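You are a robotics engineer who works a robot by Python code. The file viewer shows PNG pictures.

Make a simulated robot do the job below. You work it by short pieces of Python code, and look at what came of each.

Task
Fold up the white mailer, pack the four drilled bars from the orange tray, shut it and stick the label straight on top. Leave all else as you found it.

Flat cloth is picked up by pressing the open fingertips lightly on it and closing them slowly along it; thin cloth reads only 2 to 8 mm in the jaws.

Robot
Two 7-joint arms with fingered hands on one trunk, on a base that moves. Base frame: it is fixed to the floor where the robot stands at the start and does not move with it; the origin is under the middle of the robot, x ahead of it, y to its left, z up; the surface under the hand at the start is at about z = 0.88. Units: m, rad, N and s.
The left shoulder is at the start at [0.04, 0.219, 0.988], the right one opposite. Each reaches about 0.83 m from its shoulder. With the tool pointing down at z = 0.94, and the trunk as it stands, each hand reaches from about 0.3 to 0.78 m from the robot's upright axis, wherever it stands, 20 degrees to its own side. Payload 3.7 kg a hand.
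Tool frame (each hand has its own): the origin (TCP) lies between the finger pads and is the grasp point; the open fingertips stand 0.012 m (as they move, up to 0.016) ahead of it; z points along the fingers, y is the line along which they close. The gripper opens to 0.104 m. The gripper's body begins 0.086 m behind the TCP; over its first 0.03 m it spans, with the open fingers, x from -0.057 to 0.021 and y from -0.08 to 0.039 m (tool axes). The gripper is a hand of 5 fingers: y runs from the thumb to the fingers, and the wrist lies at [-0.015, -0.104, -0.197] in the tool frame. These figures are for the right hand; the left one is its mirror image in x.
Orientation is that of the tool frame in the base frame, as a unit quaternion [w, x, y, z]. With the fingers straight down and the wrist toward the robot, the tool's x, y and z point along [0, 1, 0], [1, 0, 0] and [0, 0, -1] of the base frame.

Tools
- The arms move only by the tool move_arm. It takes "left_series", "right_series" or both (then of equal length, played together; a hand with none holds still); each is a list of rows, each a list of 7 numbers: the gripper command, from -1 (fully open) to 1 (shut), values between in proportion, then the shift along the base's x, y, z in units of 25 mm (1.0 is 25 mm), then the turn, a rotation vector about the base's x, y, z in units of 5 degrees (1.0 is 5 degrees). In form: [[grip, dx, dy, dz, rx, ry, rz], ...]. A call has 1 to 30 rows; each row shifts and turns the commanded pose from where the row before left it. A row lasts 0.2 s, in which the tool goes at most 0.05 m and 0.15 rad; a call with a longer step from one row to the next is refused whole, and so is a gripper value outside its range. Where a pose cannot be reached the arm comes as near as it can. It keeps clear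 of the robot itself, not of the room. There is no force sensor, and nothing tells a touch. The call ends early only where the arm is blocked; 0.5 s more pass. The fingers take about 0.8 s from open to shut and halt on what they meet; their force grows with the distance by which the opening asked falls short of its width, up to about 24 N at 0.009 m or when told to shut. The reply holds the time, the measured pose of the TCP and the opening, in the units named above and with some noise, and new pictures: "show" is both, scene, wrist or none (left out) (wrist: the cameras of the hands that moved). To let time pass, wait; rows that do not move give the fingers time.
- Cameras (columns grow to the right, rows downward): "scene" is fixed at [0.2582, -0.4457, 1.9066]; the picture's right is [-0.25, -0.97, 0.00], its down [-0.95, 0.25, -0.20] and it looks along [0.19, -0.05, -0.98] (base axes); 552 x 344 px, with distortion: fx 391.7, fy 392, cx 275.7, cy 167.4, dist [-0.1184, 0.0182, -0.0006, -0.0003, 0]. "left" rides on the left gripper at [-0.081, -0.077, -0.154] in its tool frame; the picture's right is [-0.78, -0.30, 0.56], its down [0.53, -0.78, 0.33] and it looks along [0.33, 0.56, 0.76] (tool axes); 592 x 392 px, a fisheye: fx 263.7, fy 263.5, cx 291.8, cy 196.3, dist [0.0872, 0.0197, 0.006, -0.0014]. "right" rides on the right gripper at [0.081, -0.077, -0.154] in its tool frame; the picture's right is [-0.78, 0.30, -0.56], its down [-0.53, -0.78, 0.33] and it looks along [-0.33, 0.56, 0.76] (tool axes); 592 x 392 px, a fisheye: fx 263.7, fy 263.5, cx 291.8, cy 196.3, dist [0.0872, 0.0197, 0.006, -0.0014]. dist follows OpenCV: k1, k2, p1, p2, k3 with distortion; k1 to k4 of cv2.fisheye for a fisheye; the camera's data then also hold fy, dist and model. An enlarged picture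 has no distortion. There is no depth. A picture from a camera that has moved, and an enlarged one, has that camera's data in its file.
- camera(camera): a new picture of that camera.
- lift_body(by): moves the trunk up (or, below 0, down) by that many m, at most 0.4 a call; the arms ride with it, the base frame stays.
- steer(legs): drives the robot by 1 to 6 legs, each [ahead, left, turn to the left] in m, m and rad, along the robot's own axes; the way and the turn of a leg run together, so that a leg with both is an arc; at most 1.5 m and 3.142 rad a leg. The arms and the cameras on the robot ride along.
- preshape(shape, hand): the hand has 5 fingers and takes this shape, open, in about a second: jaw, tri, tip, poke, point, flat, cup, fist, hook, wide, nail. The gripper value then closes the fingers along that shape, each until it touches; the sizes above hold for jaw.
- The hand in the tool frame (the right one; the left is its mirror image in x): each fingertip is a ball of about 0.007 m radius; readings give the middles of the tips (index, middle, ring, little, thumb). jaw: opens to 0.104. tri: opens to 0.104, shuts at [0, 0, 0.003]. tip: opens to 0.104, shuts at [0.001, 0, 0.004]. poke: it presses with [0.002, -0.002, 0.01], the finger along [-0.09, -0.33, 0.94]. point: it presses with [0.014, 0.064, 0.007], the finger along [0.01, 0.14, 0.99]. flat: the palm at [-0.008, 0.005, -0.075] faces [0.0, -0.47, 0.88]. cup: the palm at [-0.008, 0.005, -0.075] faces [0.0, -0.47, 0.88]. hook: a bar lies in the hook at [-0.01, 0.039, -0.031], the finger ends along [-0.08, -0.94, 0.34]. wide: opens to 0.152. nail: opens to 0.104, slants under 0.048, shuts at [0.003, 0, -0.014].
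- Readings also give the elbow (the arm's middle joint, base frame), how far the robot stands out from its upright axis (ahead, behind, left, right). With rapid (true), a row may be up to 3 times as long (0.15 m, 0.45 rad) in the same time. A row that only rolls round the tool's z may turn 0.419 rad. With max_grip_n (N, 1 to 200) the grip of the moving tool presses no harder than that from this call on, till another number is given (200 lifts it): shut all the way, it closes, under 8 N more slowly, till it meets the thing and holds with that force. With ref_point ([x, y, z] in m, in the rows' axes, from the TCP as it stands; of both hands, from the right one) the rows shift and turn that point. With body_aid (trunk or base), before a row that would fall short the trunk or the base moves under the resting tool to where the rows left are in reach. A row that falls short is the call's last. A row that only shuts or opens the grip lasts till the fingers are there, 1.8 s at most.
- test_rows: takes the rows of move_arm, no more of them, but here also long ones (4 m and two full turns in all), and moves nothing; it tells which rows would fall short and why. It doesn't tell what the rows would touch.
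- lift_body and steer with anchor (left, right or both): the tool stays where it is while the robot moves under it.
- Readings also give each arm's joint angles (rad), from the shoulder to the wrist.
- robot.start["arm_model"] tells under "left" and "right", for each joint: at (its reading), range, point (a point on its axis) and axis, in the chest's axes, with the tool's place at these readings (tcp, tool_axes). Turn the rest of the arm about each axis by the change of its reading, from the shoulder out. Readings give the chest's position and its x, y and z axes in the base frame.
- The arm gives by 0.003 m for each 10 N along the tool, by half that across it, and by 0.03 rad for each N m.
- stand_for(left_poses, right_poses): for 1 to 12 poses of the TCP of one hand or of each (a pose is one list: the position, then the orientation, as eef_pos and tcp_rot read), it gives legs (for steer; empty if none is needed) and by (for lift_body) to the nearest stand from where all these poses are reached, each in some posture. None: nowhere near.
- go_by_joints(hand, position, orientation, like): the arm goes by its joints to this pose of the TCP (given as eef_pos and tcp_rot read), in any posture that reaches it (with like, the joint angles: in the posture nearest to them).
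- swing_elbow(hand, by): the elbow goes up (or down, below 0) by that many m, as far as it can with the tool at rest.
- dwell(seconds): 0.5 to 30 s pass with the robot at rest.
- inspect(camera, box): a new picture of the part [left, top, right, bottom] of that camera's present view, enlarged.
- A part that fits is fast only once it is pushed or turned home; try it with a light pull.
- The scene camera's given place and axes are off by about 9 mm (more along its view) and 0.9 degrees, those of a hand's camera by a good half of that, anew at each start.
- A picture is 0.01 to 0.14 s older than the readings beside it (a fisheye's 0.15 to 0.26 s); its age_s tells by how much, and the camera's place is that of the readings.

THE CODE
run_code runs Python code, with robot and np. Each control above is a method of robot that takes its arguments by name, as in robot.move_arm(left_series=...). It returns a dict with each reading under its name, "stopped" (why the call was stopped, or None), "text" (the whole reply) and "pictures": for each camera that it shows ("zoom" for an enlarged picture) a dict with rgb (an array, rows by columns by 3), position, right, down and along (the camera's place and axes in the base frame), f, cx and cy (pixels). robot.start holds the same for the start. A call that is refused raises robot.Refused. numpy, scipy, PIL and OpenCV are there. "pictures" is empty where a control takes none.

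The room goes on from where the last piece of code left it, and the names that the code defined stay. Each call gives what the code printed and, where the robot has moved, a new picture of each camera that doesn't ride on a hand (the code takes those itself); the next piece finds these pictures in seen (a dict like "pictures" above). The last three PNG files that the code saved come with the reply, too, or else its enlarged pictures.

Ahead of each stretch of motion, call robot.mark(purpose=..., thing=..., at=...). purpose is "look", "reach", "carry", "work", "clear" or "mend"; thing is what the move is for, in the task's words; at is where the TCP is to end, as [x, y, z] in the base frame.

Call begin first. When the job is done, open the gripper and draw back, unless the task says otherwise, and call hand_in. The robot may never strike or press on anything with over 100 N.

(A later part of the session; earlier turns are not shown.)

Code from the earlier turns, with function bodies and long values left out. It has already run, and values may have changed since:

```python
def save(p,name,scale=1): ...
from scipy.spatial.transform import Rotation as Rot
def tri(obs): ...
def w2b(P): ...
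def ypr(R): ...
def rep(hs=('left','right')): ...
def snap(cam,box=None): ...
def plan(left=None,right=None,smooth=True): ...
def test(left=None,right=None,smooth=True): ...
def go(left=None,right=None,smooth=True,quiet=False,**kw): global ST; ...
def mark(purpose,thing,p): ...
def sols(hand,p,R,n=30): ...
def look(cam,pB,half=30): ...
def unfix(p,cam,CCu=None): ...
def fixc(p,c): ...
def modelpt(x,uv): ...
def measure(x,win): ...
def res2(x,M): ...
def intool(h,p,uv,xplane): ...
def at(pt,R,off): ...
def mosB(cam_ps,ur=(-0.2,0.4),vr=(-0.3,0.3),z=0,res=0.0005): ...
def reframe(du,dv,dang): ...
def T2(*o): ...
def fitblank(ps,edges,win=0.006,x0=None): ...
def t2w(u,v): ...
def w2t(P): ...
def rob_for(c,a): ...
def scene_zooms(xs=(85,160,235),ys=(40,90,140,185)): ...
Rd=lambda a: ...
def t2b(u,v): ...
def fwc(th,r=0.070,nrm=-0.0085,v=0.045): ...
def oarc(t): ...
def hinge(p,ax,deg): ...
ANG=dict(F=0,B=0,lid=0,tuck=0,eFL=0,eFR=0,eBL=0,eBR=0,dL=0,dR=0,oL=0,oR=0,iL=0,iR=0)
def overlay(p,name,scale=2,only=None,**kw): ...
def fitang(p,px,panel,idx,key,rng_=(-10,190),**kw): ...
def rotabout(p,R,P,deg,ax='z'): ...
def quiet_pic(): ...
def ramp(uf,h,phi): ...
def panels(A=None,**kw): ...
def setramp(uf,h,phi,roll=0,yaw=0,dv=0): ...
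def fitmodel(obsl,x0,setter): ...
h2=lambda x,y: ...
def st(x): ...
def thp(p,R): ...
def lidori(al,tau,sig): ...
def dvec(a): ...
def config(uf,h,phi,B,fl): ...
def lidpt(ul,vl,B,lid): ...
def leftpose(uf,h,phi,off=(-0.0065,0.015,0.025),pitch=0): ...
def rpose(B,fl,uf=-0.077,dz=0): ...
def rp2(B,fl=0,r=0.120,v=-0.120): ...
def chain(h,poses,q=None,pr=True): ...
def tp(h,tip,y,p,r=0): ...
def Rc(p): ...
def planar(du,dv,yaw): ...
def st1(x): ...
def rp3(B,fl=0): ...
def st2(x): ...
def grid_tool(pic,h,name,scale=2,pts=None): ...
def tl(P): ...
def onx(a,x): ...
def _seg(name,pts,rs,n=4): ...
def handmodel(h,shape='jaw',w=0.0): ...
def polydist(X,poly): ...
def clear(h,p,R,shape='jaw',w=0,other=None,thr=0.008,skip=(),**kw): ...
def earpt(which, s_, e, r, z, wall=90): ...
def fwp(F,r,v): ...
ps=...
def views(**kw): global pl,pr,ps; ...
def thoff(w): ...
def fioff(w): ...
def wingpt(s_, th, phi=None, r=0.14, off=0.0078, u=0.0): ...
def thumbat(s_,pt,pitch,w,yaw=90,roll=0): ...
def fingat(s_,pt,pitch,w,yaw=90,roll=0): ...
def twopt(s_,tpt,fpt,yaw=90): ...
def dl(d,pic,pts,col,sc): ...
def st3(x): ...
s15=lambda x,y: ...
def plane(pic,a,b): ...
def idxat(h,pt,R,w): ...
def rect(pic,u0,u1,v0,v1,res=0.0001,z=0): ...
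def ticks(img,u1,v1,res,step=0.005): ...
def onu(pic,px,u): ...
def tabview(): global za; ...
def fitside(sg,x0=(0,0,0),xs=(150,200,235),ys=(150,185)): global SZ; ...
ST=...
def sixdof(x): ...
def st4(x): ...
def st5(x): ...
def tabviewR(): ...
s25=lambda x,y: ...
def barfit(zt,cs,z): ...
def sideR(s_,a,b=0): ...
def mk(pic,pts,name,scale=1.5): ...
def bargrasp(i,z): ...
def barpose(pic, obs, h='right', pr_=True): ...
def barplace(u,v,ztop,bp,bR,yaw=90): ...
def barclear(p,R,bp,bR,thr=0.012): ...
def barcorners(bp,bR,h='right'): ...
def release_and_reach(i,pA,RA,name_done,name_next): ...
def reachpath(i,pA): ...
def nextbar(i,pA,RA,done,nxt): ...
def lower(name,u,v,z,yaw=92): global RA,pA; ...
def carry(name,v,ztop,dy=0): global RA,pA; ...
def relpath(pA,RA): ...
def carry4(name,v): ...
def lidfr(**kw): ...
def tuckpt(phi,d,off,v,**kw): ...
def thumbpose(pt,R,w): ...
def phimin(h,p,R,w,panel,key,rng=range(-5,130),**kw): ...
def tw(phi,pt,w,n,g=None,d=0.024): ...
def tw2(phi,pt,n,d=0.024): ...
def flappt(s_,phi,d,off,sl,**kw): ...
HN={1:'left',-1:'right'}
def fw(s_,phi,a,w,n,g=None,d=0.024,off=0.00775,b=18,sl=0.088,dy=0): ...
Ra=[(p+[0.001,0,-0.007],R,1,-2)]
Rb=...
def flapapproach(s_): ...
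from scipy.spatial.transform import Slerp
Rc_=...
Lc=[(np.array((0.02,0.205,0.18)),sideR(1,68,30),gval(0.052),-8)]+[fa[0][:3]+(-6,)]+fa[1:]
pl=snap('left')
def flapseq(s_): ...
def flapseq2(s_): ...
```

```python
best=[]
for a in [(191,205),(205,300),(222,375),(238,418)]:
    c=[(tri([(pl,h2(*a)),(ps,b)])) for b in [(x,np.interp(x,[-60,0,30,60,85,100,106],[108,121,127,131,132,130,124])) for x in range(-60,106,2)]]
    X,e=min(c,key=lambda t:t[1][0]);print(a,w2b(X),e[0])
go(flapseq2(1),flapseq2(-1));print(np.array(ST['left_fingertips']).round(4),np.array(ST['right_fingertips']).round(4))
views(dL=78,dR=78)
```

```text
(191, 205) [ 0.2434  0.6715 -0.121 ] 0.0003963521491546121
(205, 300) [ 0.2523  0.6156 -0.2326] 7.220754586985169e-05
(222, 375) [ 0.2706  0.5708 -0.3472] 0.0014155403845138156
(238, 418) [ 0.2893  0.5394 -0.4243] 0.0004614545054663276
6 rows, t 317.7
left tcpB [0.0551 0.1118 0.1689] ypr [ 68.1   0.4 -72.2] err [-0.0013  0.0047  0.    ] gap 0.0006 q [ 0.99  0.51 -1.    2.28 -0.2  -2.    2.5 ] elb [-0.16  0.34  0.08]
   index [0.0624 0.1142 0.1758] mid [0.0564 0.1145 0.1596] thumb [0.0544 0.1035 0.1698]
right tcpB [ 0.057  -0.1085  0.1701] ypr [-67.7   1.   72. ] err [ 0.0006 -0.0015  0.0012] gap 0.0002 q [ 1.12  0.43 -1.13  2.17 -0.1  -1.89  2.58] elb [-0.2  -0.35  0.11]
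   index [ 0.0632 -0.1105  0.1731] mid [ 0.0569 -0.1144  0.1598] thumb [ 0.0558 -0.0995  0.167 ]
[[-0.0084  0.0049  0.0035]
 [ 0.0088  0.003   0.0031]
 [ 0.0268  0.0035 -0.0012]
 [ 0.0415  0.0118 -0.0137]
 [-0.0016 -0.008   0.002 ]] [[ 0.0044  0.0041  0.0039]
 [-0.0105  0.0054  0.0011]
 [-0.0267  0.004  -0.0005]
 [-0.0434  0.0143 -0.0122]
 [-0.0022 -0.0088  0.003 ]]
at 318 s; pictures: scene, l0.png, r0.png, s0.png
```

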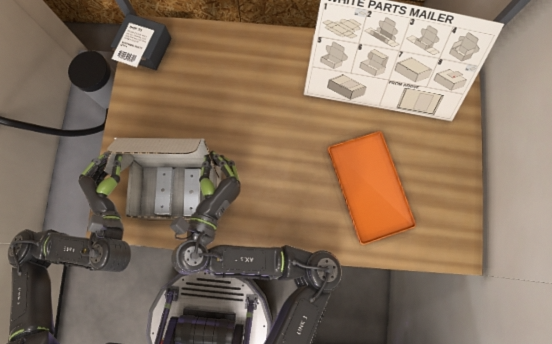

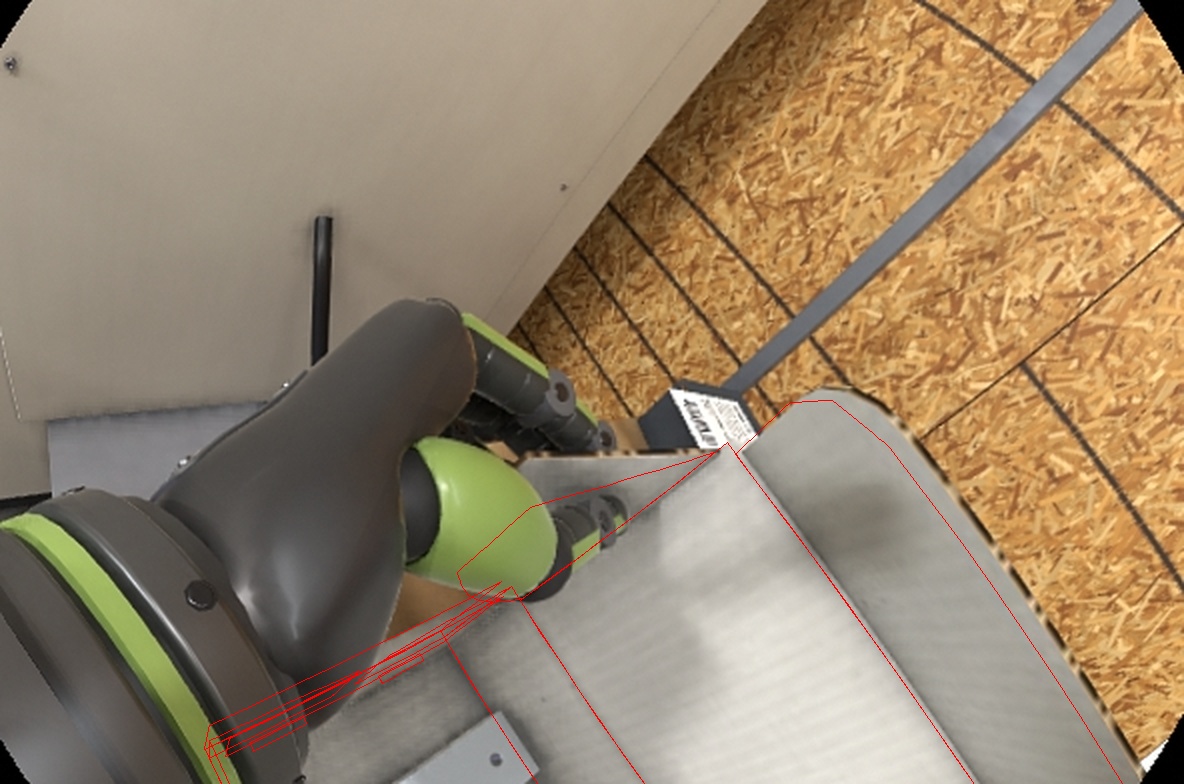

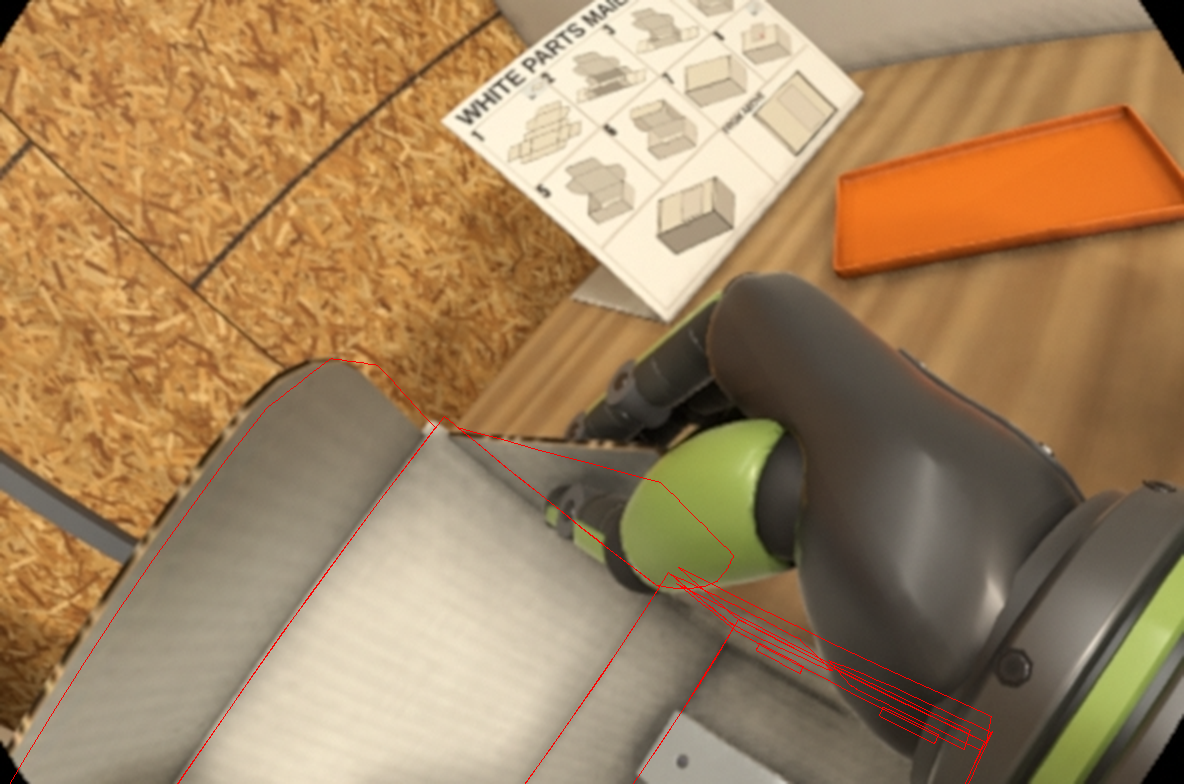

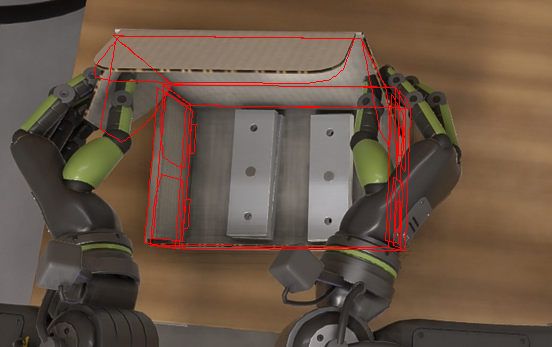

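```python
def Rv(deg): return Rot.from_euler('y',-deg,degrees=True).as_matrix()   # closing sense: top goes toward the robot
def lidtheta(**kw):
    H,E,s,n=lidfr(**kw);return np.degrees(np.arctan2(s[2],-s[0]))
WS=0.044
def strad(s_,phi,sl=0.096,d=0.038,a=118,b=18,tau=20,off=0.0078,w=WS,**kw):
    R=Rv(90-lidtheta(**kw)+tau)@sideR(s_,a,b);return thumbpose(flappt(s_,phi,d,-off,sl,**kw),R,w)
def thumbB(s_,u,v,z,R,w): return thumbpose(np.array((u,s_*v,z)),R,w)
def regrasp(s_):
    e=strad(s_,33,off=0.012);Re=e[1];R0_=sideR(s_,22,18);SL=Slerp([0,1],Rot.from_matrix([R0_,Re]));f=lambda t:SL(t).as_matrix()
    return [thumbB(s_,0.051,0.101,0.167,f(0.03),0.022)+(-1,),thumbB(s_,0.046,0.108,0.167,f(0.15),0.044)+(-2,),thumbB(s_,0.026,0.145,0.168,f(0.36),0.044)+(-3,),thumbB(s_,0.023,0.176,0.169,f(0.54),0.044)+(-2.5,),thumbB(s_,0.046,0.182,0.171,f(0.72),0.044)+(-2.5,),thumbB(s_,0.066,0.162,0.173,f(0.9),0.044)+(-2.5,),e+(-2,)]
def foldin(s_): return [strad(s_,p)+(-1,) for p in (38,50,62,74,86,94,99)]
for s_ in (1,-1):
    h=HN[s_];PS,RW=plan(*( (regrasp(s_),None) if s_==1 else (None,regrasp(s_))))
    if s_==1:
        for b in PS[h]: print(b[0],ypr(b[1]).round(0),clear(h,b[0],b[1],'jaw',0.104*(1-b[2])/2,thr=0.012,dL=33,dR=33))
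        for p_ in (38,62,86,99):
            w=strad(s_,p_);print(p_,w[0],clear(h,w[0],w[1],'jaw',WS,thr=0.012,dL=p_,dR=p_))
        for l in (10,30,50):
            w=strad(s_,99,sl=0.093,B=90,lid=l);print(l,w[0],ypr(w[1]).round(0),clear(h,w[0],w[1],'jaw',WS,thr=0.02,dL=99,dR=99,B=90,lid=l))
    chain(h,[w[:2] for w in regrasp(s_)[1::2]+foldin(s_)[::3]+[strad(s_,99,sl=0.093,B=90,lid=l) for l in (10,30,50)]])
```

```text
[0.0562 0.1187 0.1681] [ 64.   2. -72.] index/dL:-6(z186) middle/dL:-6(z166) ring/dL:-8(z149) little/dL:-5(z132)
[0.0584 0.126  0.1684] [ 55.   5. -72.] index/dL:6(z187) middle/dL:7(z167) ring/dL:7(z150) little/dL:4(z132)
[0.0611 0.1327 0.1692] [ 46.   8. -72.] 
[0.0586 0.1415 0.17  ] [ 36.  12. -72.] 
[0.0528 0.1516 0.171 ] [ 26.  16. -72.] 
[0.0489 0.1617 0.172 ] [ 16.  20. -71.] 
[0.0489 0.1725 0.173 ] [  7.  23. -71.] thumb/dL:9(z168)
[0.0494 0.1834 0.1739] [ -2.  25. -70.] 
[0.0505 0.1868 0.175 ] [-11.  27. -69.] 
[0.0592 0.1862 0.1763] [-19.  29. -68.] 
[0.0713 0.1848 0.1777] [-27.  30. -66.] 
[0.0806 0.1806 0.1789] [-34.  31. -65.] 
[0.0894 0.1685 0.18  ] [-41.  31. -64.] 
[0.0938 0.1545 0.1812] [-47.  31. -63.] 
[0.0947 0.1404 0.1823] [-52.  30. -62.] thumb/dL:10(z174)
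[0.0951 0.1245 0.1834] [-56.  30. -61.] thumb/dL:4(z175)
38 [0.0885 0.1208 0.1838] thumb/dL:-0(z175)
62 [0.0759 0.1108 0.1847] index/lid:8(z195) index/dL:9(z195) thumb/dL:0(z176)
86 [0.0684 0.0965 0.1852] index/lid:0(z196) middle/lid:8(z181) index/tuck:9(z201) index/dL:11(z204) thumb/dL:0(z177)
99 [0.067  0.0878 0.1853] index/lid:-1(z196) middle/lid:7(z181) index/tuck:7(z201) thumb/dL:0(z177)
10 [0.0384 0.0878 0.1779] [-66.  42. -49.] index/lid:-1(z193) middle/lid:7(z180) ring/lid:16(z171) index/tuck:9(z203) index/dL:13(z213) middle/dL:19(z187) thumb/dL:0(z163)
30 [0.0063 0.0878 0.1612] [-72.  51. -30.] index/lid:-1(z182) middle/lid:7(z173) ring/lid:16(z168) index/tuck:9(z193) index/dL:13(z204) middle/dL:19(z180) thumb/dL:0(z139)
50 [-0.0182  0.0878  0.1346] [-74.  58. -11.] index/lid:-1(z158) middle/lid:7(z155) ring/lid:16(z154) index/tuck:9(z169) index/dL:13(z180) middle/dL:19(z162) thumb/dL:0(z108)
[0.061 0.133 0.169] [ 0.9   0.79 -0.88  2.36  0.   -1.58  2.47] e 0.0000 m 0.16 wr [-0.16  0.16  0.21] elb [-0.21  0.42  0.09] cam [-0.09  0.14  0.29]
[0.05  0.187 0.175] [ 0.91  1.4  -0.92  2.14  0.75 -0.29  1.98] e 0.0000 m 0.38 wr [-0.11  0.34  0.21] elb [-0.33  0.53  0.19] cam [-0.08  0.27  0.29]
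[0.094 0.155 0.181] [ 1.12  0.98 -0.89  1.44  2.37 -0.86  0.06] e 0.0000 m 0.49 wr [0.04 0.37 0.22] elb [-0.22  0.47  0.15] cam [0.03 0.29 0.3 ]
[0.088 0.121 0.184] [ 1.18  0.85 -0.91  1.32  2.37 -1.02 -0.01] e 0.0000 m 0.49 wr [0.07 0.34 0.23] elb [-0.19  0.44  0.15] cam [0.04 0.26 0.3 ]
[0.071 0.104 0.185] [ 1.17  0.88 -0.92  1.43  2.35 -0.94  0.05] e 0.0000 m 0.51 wr [0.06 0.32 0.23] elb [-0.2   0.44  0.15] cam [0.03 0.25 0.3 ]
[0.067 0.088 0.185] [ 1.17  0.87 -0.93  1.47  2.33 -0.9   0.08] e 0.0000 m 0.53 wr [0.05 0.31 0.23] elb [-0.2   0.44  0.15] cam [0.02 0.23 0.3 ]
[0.038 0.088 0.178] [ 1.04  0.95 -0.85  1.66  2.32 -0.76 -0.12] e 0.0000 m 0.54 wr [0.01 0.31 0.22] elb [-0.22  0.46  0.14] cam [-0.03  0.23  0.28]
[0.006 0.088 0.161] [ 0.81  1.01 -0.69  1.85  2.35 -0.63 -0.51] e 0.0000 m 0.51 wr [-0.03  0.31  0.19] elb [-0.26  0.48  0.11] cam [-0.1   0.23  0.23]
[-0.018  0.088  0.135] [ 0.52  0.97 -0.48  1.96  2.4  -0.61 -0.98] e 0.0000 m 0.46 wr [-0.06  0.31  0.15] elb [-0.29  0.47  0.07] cam [-0.14  0.23  0.17]
[ 0.061 -0.133  0.169] [ 1.05  0.72 -1.05  2.24  0.06 -1.44  2.53] e 0.0000 m 0.27 wr [-0.16 -0.16  0.21] elb [-0.25 -0.42  0.11] cam [-0.09 -0.14  0.29]
[ 0.05  -0.187  0.175] [ 1.4   1.21 -1.44  1.98  0.94 -0.18  1.82] e 0.0000 m 0.53 wr [-0.11 -0.34  0.21] elb [-0.35 -0.51  0.21] cam [-0.08 -0.27  0.29]
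[ 0.094 -0.155  0.181] [ 2.01  0.65 -2.45  1.21  0.65  0.94  2.33] e 0.0002 m 0.11 wr [ 0.04 -0.37  0.22] elb [-0.23 -0.41  0.32] cam [ 0.03 -0.29  0.3 ]
[ 0.088 -0.121  0.184] [ 1.96  0.52 -2.43  1.08  0.62  1.09  2.36] e 0.0000 m 0.14 wr [ 0.07 -0.34  0.23] elb [-0.2  -0.38  0.32] cam [ 0.04 -0.26  0.3 ]
[ 0.071 -0.104  0.185] [ 2.01  0.55 -2.43  1.21  0.62  1.01  2.32] e 0.0000 m 0.14 wr [ 0.06 -0.32  0.23] elb [-0.21 -0.39  0.33] cam [ 0.03 -0.25  0.3 ]
[ 0.067 -0.088  0.185] [ 2.02  0.55 -2.41  1.26  0.64  0.96  2.31] e 0.0000 m 0.15 wr [ 0.05 -0.31  0.23] elb [-0.21 -0.38  0.33] cam [ 0.02 -0.23  0.3 ]
[ 0.038 -0.088  0.178] [ 2.02  0.69 -2.33  1.48  0.64  0.82  1.99] e 0.0001 m 0.23 wr [ 0.01 -0.31  0.22] elb [-0.24 -0.42  0.33] cam [-0.03 -0.23  0.28]
[ 0.006 -0.088  0.161] [ 1.92  0.85 -2.19  1.68  0.63  0.7   1.53] e 0.0000 m 0.38 wr [-0.03 -0.31  0.19] elb [-0.26 -0.45  0.29] cam [-0.1  -0.23  0.23]
[-0.018 -0.088  0.135] [ 1.72  0.96 -2.03  1.8   0.63  0.69  1.07] e 0.0000 m 0.53 wr [-0.06 -0.31  0.15] elb [-0.28 -0.48  0.25] cam [-0.14 -0.23  0.17]
at 318 s; pictures: none, as the robot has not moved
```

```python
def strad(s_,phi,sl=0.096,d=0.038,a=118,b=36,tau=18,off=0.0078,w=None,**kw):
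    R=Rv(90-lidtheta(**kw)+tau)@sideR(s_,a,b);return thumbpose(flappt(s_,phi,d,-off,sl,**kw),R,WS if w is None else w)
WS=0.042
def regrasp(s_):
    e=strad(s_,33,off=0.012);f=lambda a,b,t:Rv(t)@sideR(s_,a,b)
    return [thumbB(s_,0.051,0.101,0.167,f(25,20,0),0.022)+(-1,),thumbB(s_,0.046,0.108,0.167,f(35,27,0),WS)+(-2,),thumbB(s_,0.026,0.145,0.168,f(54,38,2),WS)+(-3,),thumbB(s_,0.023,0.176,0.169,f(72,43,5),WS)+(-2.5,),thumbB(s_,0.046,0.182,0.171,f(89,43,8),WS)+(-2.5,),thumbB(s_,0.066,0.162,0.173,f(105,40,12),WS)+(-2.5,),e+(-2,)]
for s_ in (1,-1):
    h=HN[s_];PS,RW=plan(*( (regrasp(s_),None) if s_==1 else (None,regrasp(s_))))
    if s_==1:
        for b in PS[h]: print(b[0],ypr(b[1]).round(0),clear(h,b[0],b[1],'jaw',0.104*(1-b[2])/2,thr=0.012,dL=33,dR=33))
        for p_ in (38,62,86,99):
            w=strad(s_,p_);print(p_,w[0],clear(h,w[0],w[1],'jaw',WS,thr=0.012,dL=p_,dR=p_))
        for l in (10,30,50):
            w=strad(s_,99,sl=0.093,B=90,lid=l);print(l,w[0],ypr(w[1]).round(0),clear(h,w[0],w[1],'jaw',WS,thr=0.02,dL=99,dR=99,B=90,lid=l))
    chain(h,[w[:2] for w in regrasp(s_)[1:]+foldin(s_)[::3]+[strad(s_,99,sl=0.093,B=90,lid=l) for l in (10,30,50)]])
low=lambda s_:[strad(s_,99,sl=0.093,B=90,lid=l)+(-2,) for l in (10,25,38,50)]
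r=test(regrasp(1)+foldin(1)+low(1),regrasp(-1)+foldin(-1)+low(-1))
```

```text
[0.0563 0.1187 0.168 ] [ 65.   0. -70.] index/dL:-5(z187) middle/dL:-6(z167) ring/dL:-8(z150) little/dL:-4(z132)
[0.058  0.1257 0.1681] [ 60.   0. -67.] index/dL:6(z189) middle/dL:6(z169) ring/dL:5(z152) little/dL:1(z134)
[0.0601 0.1321 0.1683] [ 55.   0. -63.] 
[0.0576 0.141  0.1688] [ 48.   2. -60.] 
[0.0518 0.1515 0.1695] [ 41.   3. -57.] 
[0.0477 0.1618 0.1704] [ 35.   3. -54.] 
[0.0478 0.1726 0.1714] [ 27.   4. -52.] thumb/dL:9(z168)
[0.0484 0.1834 0.1724] [ 19.   6. -50.] 
[0.0497 0.1869 0.1736] [ 11.   8. -48.] 
[0.0584 0.1864 0.175 ] [  3.   9. -48.] 
[0.0705 0.1852 0.1765] [ -5.  11. -47.] 
[0.0798 0.1813 0.1779] [-13.  13. -46.] 
[0.0888 0.1697 0.1794] [-20.  15. -46.] 
[0.0932 0.156  0.1808] [-28.  17. -46.] 
[0.0939 0.1415 0.182 ] [-35.  17. -46.] thumb/dL:10(z174)
[0.0941 0.1246 0.183 ] [-42.  18. -46.] thumb/dL:4(z175)
38 [0.0875 0.1209 0.1835] thumb/dL:-0(z175)
62 [0.0749 0.1109 0.1844] index/lid:7(z192) index/dL:8(z192) thumb/dL:0(z176)
86 [0.0674 0.0966 0.1849] index/lid:-1(z193) middle/lid:8(z180) index/tuck:7(z203) index/dL:10(z211) middle/dL:11(z180) thumb/dL:0(z177)
99 [0.0661 0.0879 0.185 ] index/lid:-2(z193) middle/lid:6(z180) index/tuck:6(z203) thumb/dL:0(z177)
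10 [0.0376 0.0879 0.1773] [-50.  31. -36.] index/lid:-2(z190) middle/lid:6(z180) ring/lid:16(z173) index/tuck:6(z210) middle/tuck:19(z204) index/dL:12(z215) middle/dL:16(z187) ring/dL:18(z173) thumb/dL:0(z163)
30 [0.0057 0.0879 0.1604] [-57.  44. -20.] index/lid:-2(z178) middle/lid:6(z172) ring/lid:16(z170) index/tuck:6(z200) middle/tuck:19(z198) index/dL:12(z204) middle/dL:16(z181) ring/dL:18(z170) thumb/dL:0(z139)
50 [-0.0184  0.0879  0.1336] [-59.  55.  -3.] index/lid:-2(z155) middle/lid:6(z154) ring/lid:16(z156) index/tuck:6(z174) middle/tuck:19(z177) index/dL:12(z178) middle/dL:16(z162) ring/dL:18(z156) thumb/dL:0(z108)
[0.06  0.133 0.168] [ 0.97  0.7  -0.81  2.32  0.19 -1.77  2.33] e 0.0000 m 0.19 wr [-0.15  0.15  0.24] elb [-0.19  0.4   0.1 ] cam [-0.07  0.13  0.31]
[0.048 0.164 0.171] [ 0.95  0.99 -0.64  2.3   0.67 -1.42  2.01] e 0.0001 m 0.21 wr [-0.14  0.24  0.27] elb [-0.24  0.47  0.13] cam [-0.06  0.18  0.33]
[0.049 0.187 0.173] [ 0.93  1.17 -0.59  2.15  1.05 -1.06  1.54] e 0.0001 m 0.36 wr [-0.11  0.3   0.28] elb [-0.28  0.5   0.16] cam [-0.06  0.22  0.33]
[0.074 0.185 0.177] [ 0.99  1.11 -0.62  1.89  1.43 -0.94  0.96] e 0.0001 m 0.63 wr [-0.05  0.34  0.28] elb [-0.26  0.49  0.16] cam [-0.03  0.24  0.33]
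[0.093 0.157 0.181] [ 1.06  0.93 -0.63  1.62  1.7  -1.02  0.48] e 0.0000 m 0.89 wr [0.01 0.34 0.28] elb [-0.22  0.46  0.14] cam [0.   0.24 0.33]
[0.094 0.125 0.183] [ 1.14  0.77 -0.65  1.42  1.85 -1.17  0.22] e 0.0000 m 0.84 wr [0.06 0.32 0.28] elb [-0.18  0.42  0.14] cam [0.03 0.23 0.33]
[0.088 0.121 0.183] [ 1.13  0.78 -0.65  1.46  1.84 -1.16  0.24] e 0.0002 m 0.85 wr [0.05 0.32 0.28] elb [-0.19  0.42  0.14] cam [0.02 0.23 0.33]
[0.07  0.104 0.185] [ 1.11  0.8  -0.66  1.56  1.82 -1.12  0.32] e 0.0000 m 0.89 wr [0.03 0.3  0.28] elb [-0.19  0.43  0.14] cam [0.   0.21 0.33]
[0.066 0.088 0.185] [ 1.12  0.78 -0.67  1.59  1.78 -1.09  0.37] e 0.0000 m 0.92 wr [0.03 0.29 0.28] elb [-0.19  0.42  0.14] cam [-0.    0.19  0.33]
[0.038 0.088 0.177] [ 0.97  0.89 -0.61  1.83  1.71 -0.9   0.28] e 0.0002 m 0.68 wr [-0.02  0.29  0.26] elb [-0.22  0.45  0.12] cam [-0.06  0.19  0.3 ]
[0.006 0.088 0.16 ] [ 0.72  1.01 -0.53  2.08  1.62 -0.6   0.07] e 0.0000 m 0.44 wr [-0.08  0.29  0.22] elb [-0.27  0.48  0.1 ] cam [-0.13  0.19  0.24]
[-0.018  0.088  0.134] [ 0.41  1.05 -0.43  2.2   1.72 -0.3  -0.46] e 0.0001 m 0.31 wr [-0.12  0.29  0.16] elb [-0.32  0.49  0.08] cam [-0.18  0.19  0.16]
[ 0.06  -0.133  0.168] [ 1.12  0.65 -0.99  2.2   0.26 -1.61  2.39] e 0.0000 m 0.31 wr [-0.15 -0.15  0.24] elb [-0.23 -0.41  0.12] cam [-0.07 -0.13  0.31]
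[ 0.048 -0.164  0.171] [ 1.16  0.9  -0.91  2.16  0.71 -1.26  1.99] e 0.0001 m 0.35 wr [-0.14 -0.24  0.27] elb [-0.28 -0.46  0.16] cam [-0.06 -0.18  0.33]
[ 0.049 -0.187  0.173] [ 1.2   1.03 -0.91  2.    1.12 -0.95  1.46] e 0.0001 m 0.51 wr [-0.11 -0.3   0.28] elb [-0.31 -0.49  0.18] cam [-0.06 -0.22  0.33]
[ 0.074 -0.185  0.177] [ 1.24  0.95 -0.92  1.72  1.55 -0.87  0.83] e 0.0000 m 0.80 wr [-0.05 -0.34  0.28] elb [-0.29 -0.47  0.18] cam [-0.03 -0.24  0.33]
[ 0.093 -0.157  0.181] [ 1.26  0.77 -0.88  1.43  1.84 -0.99  0.33] e 0.0001 m 1.02 wr [ 0.01 -0.34  0.28] elb [-0.24 -0.44  0.17] cam [ 0.   -0.24  0.33]
[ 0.094 -0.125  0.183] [ 1.31  0.6  -0.86  1.2   1.98 -1.17  0.06] e 0.0000 m 0.84 wr [ 0.06 -0.32  0.28] elb [-0.21 -0.4   0.17] cam [ 0.03 -0.23  0.33]
[ 0.088 -0.121  0.183] [ 1.3   0.62 -0.86  1.24  1.98 -1.15  0.08] e 0.0000 m 0.86 wr [ 0.05 -0.32  0.28] elb [-0.21 -0.4   0.17] cam [ 0.02 -0.23  0.33]
[ 0.07  -0.104  0.185] [ 1.28  0.64 -0.88  1.36  1.95 -1.1   0.16] e 0.0000 m 0.91 wr [ 0.03 -0.3   0.28] elb [-0.21 -0.41  0.16] cam [ 0.   -0.21  0.33]
[ 0.066 -0.088  0.185] [ 1.28  0.63 -0.89  1.4   1.93 -1.07  0.21] e 0.0000 m 0.93 wr [ 0.03 -0.29  0.28] elb [-0.21 -0.41  0.16] cam [-0.   -0.19  0.33]
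[ 0.038 -0.088  0.177] [ 1.16  0.75 -0.84  1.67  1.86 -0.87  0.12] e 0.0002 m 0.85 wr [-0.02 -0.29  0.26] elb [-0.25 -0.43  0.14] cam [-0.06 -0.19  0.3 ]
[ 0.006 -0.088  0.16 ] [ 0.94  0.87 -0.76  1.92  1.79 -0.61 -0.13] e 0.0000 m 0.59 wr [-0.08 -0.29  0.22] elb [-0.29 -0.46  0.11] cam [-0.13 -0.19  0.24]
[-0.018 -0.088  0.134] [ 0.63  0.88 -0.61  2.05  1.89 -0.43 -0.66] e 0.0000 m 0.46 wr [-0.12 -0.29  0.16] elb [-0.34 -0.46  0.07] cam [-0.18 -0.19  0.16]
31 rows: every row is in reach
left fingertips at the last pose, as now bent (base frame): [[0.453, -0.16, 1.018], [0.469, -0.154, 1.016], [0.486, -0.147, 1.019], [0.5, -0.137, 1.031], [0.457, -0.151, 1.008]]
right fingertips at the last pose, as now bent (base frame): [[0.415, -0.315, 1.018], [0.425, -0.326, 1.019], [0.434, -0.339, 1.018], [0.442, -0.355, 1.033], [0.412, -0.323, 1.008]]
at 318 s; pictures: scene
```

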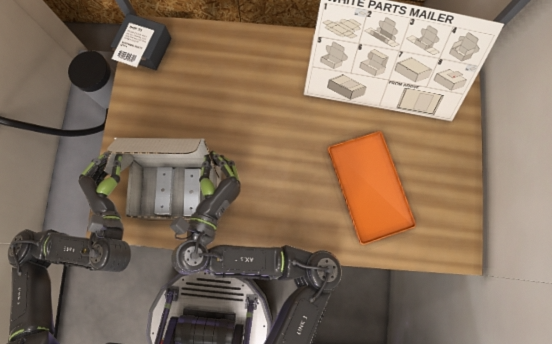

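```python
WS=0.044
def regrasp(s_):
    e=strad(s_,33,off=0.013);f=lambda a,b,t:Rv(t)@sideR(s_,a,b)
    return [thumbB(s_,0.052,0.099,0.167,f(24,19,0),0.024)+(-1,),thumbB(s_,0.045,0.106,0.167,f(35,27,0),WS)+(-2,),thumbB(s_,0.022,0.143,0.168,f(54,38,2),WS)+(-3,),thumbB(s_,0.021,0.178,0.169,f(72,43,5),WS)+(-2.5,),thumbB(s_,0.047,0.184,0.171,f(89,43,8),WS)+(-2.5,),thumbB(s_,0.068,0.163,0.173,f(105,40,12),WS)+(-2.5,),e+(-2,)]
mark('reach','lid and dust flaps of the mailer',regrasp(-1)[-1][0])
go(regrasp(1),regrasp(-1))
views(dL=33,dR=33)
```

```text
16 rows, t 322.0
left tcpB [0.0974 0.1259 0.1824] ypr [-41.9  17.8 -45.8] err [ 0.0016  0.0012 -0.0008] gap 0.045 q [ 1.12  0.74 -0.58  1.41  1.81 -1.22  0.22] elb [-0.18  0.41  0.14]
   index [0.118  0.1063 0.1899] mid [0.1264 0.1159 0.1787] thumb [0.0707 0.1381 0.175 ]
right tcpB [ 0.0958 -0.1231  0.1837] ypr [41.9 17.9 46. ] err [-0.      0.0015  0.0005] gap 0.0438 q [ 1.3   0.58 -0.82  1.2   1.94 -1.19  0.08] elb [-0.2  -0.4   0.17]
   index [ 0.1169 -0.1038  0.1917] mid [ 0.1254 -0.1117  0.179 ] thumb [ 0.0692 -0.1344  0.1753]
at 322 s; pictures: scene, l0.png, r0.png, s0.png
```

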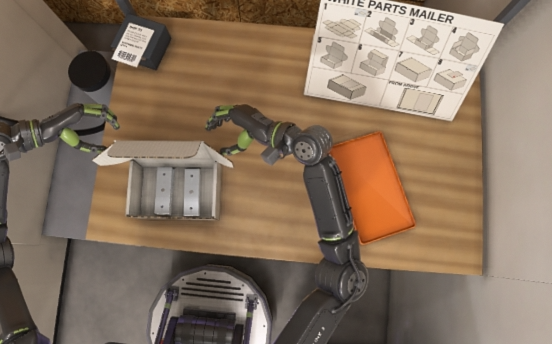

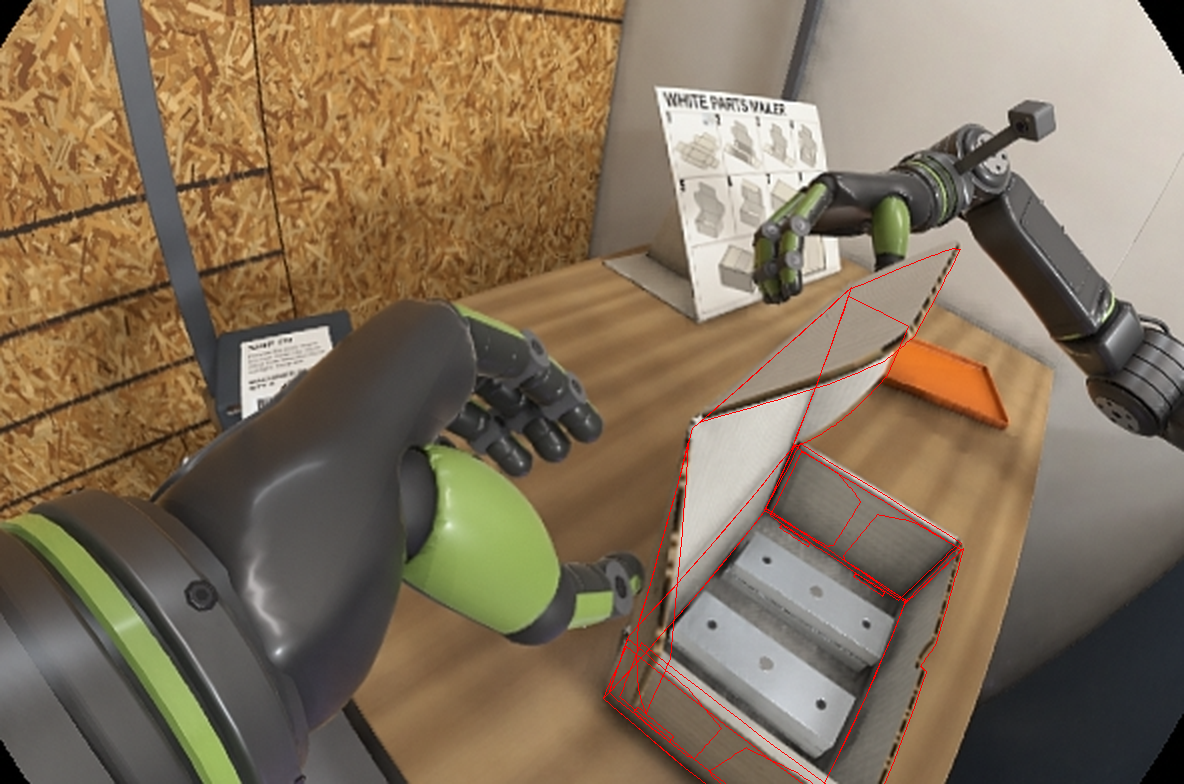

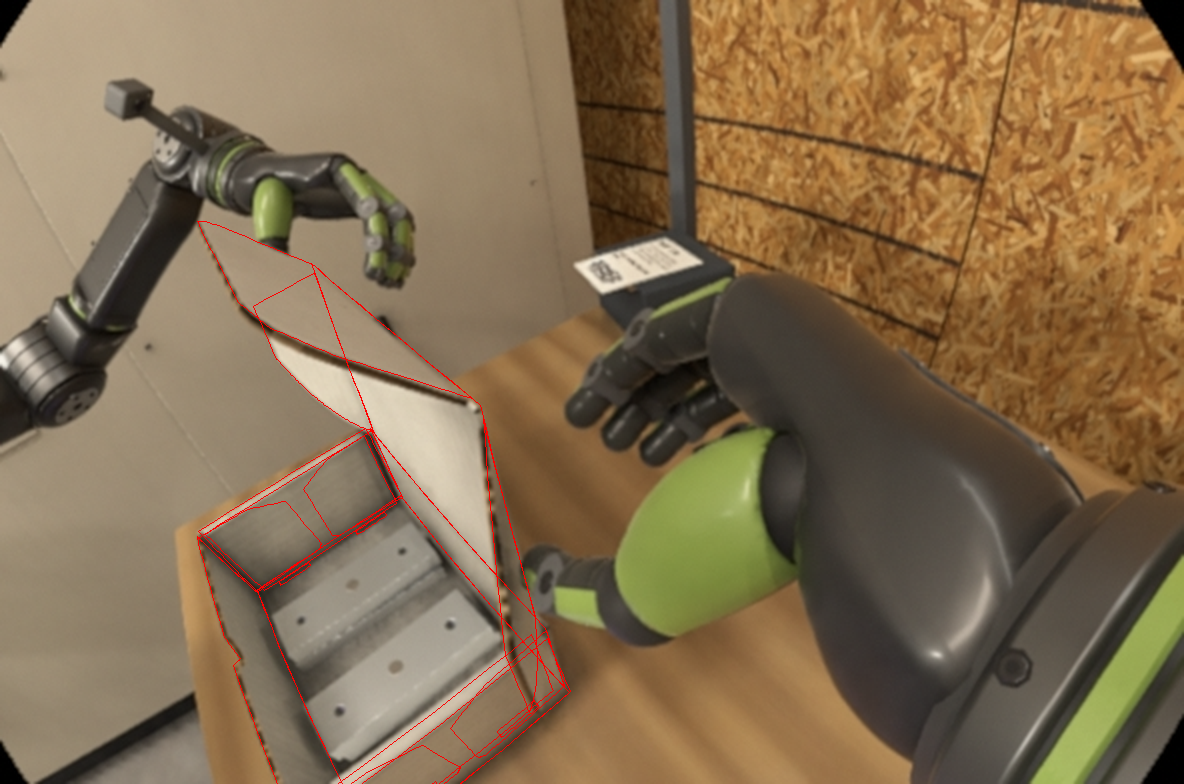

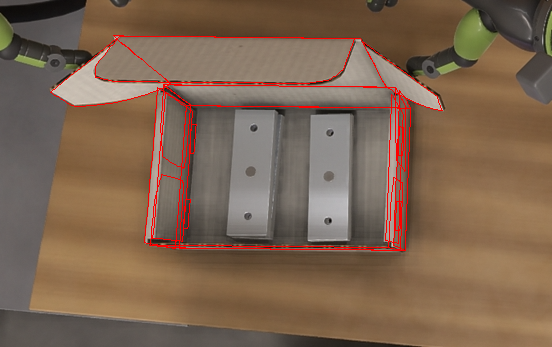

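```python
VO=np.array((0,-0.0012,0))
def sh(w,n,o=VO): return (w[0]+o,w[1],w[2],-n)
def foldin(s_): return [sh(strad(s_,p),1) for p in (38,50,62,74,86,94,99)]
mark('work','dust flaps of the mailer lid (fold in)',foldin(-1)[-1][0])
go(foldin(1),foldin(-1))
views(dL=99,dR=99)
```

```text
7 rows, t 323.9
left tcpB [0.0671 0.0894 0.1859] ypr [-42.   17.6 -45.6] err [0.0002 0.0031 0.0007] gap 0.0462 q [ 1.1   0.76 -0.62  1.58  1.76 -1.14  0.36] elb [-0.18  0.42  0.14]
   index [0.0877 0.0696 0.1933] mid [0.0961 0.0793 0.1821] thumb [0.0388 0.1038 0.1766]
right tcpB [ 0.0661 -0.0881  0.1864] ypr [41.8 17.4 45.9] err [-0.0008  0.0005  0.0012] gap 0.0454 q [ 1.26  0.6  -0.83  1.4   1.88 -1.11  0.22] elb [-0.21 -0.4   0.16]
   index [ 0.0872 -0.0687  0.1942] mid [ 0.0956 -0.0766  0.1816] thumb [ 0.0375 -0.1015  0.1769]
at 324 s; pictures: scene, l0.png, r0.png, s0.png
```

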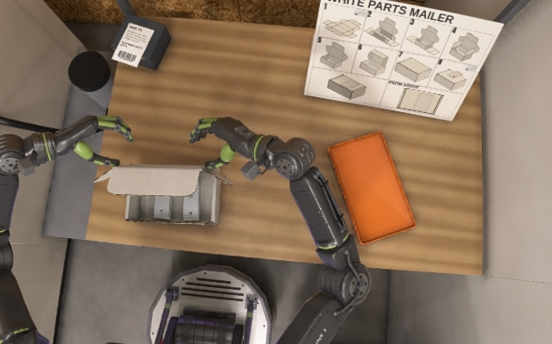

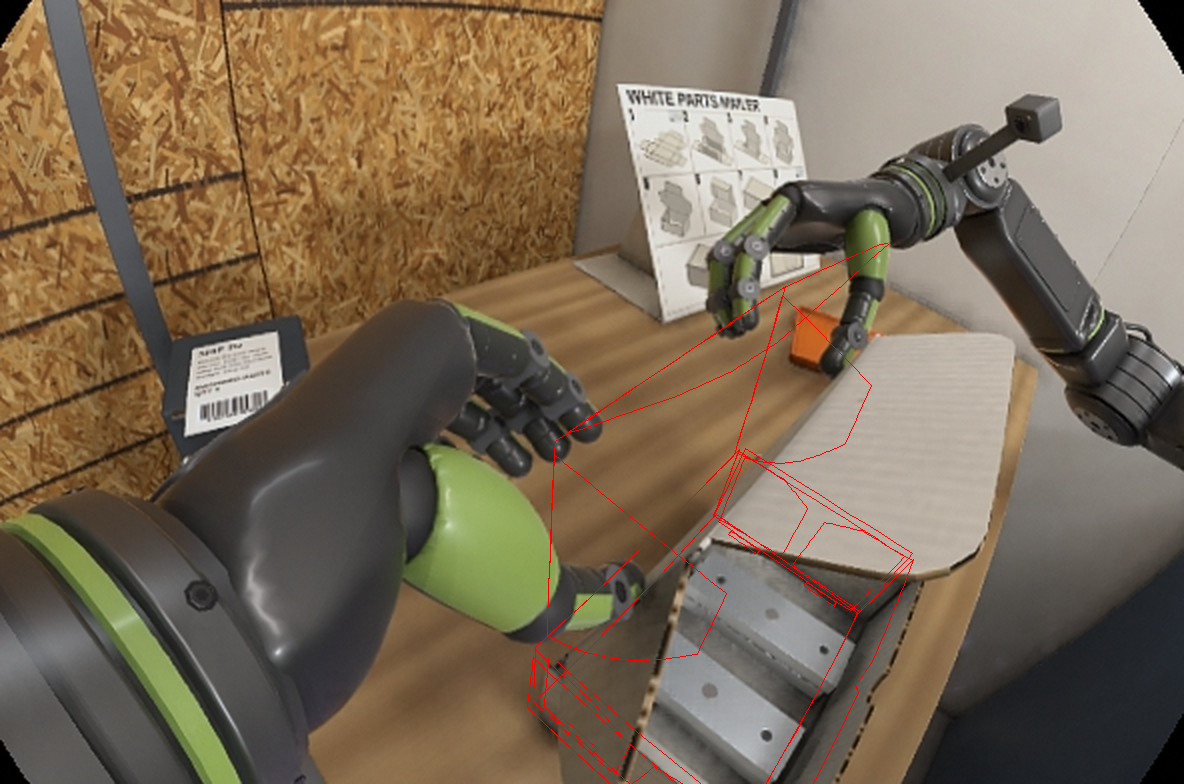

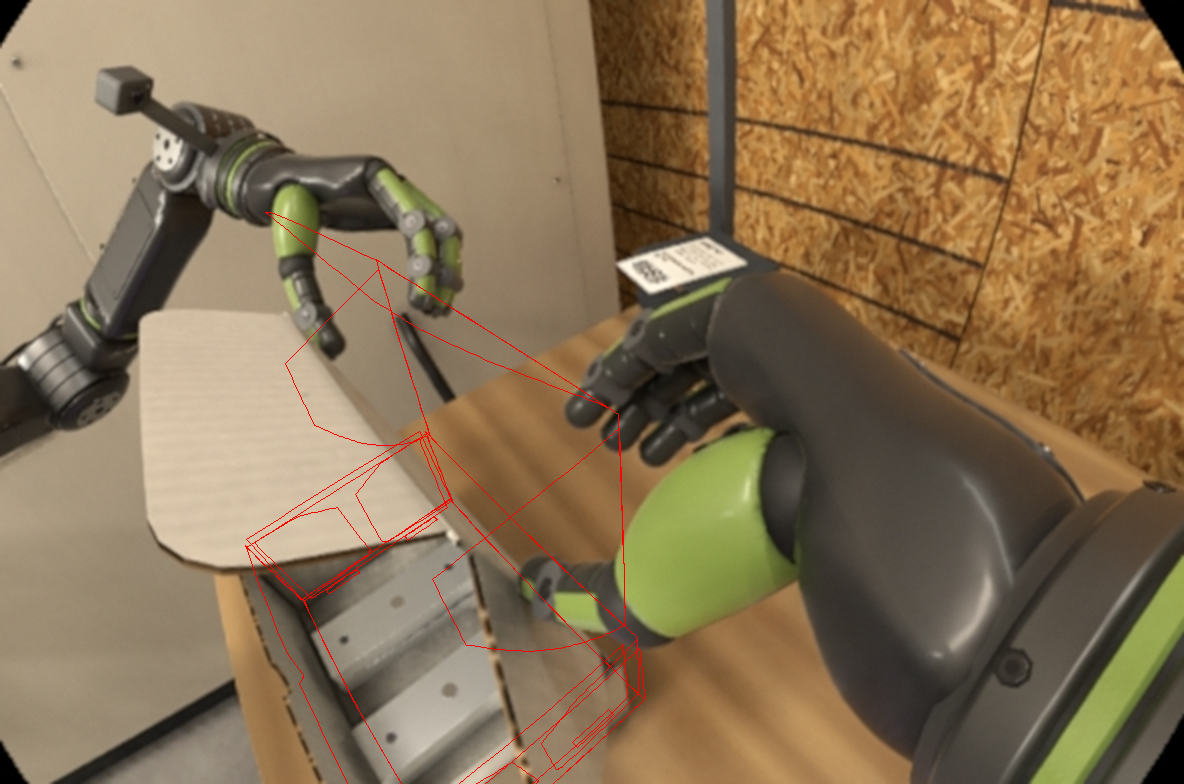

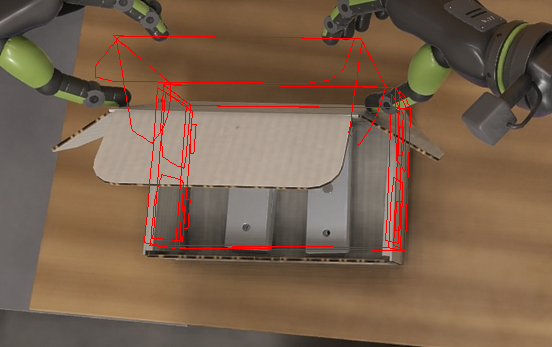

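```python
zs=look('scene',(0.0,0.0,0.08),62);save(zs,'a.png',2.5)
zl=snap('left',[230,130,540,391]);save(zl,'b.png',2)
zr=snap('right',[50,130,360,391]);save(zr,'c.png',2)
```

```text
at 324 s; pictures: a.png, b.png, c.png
```

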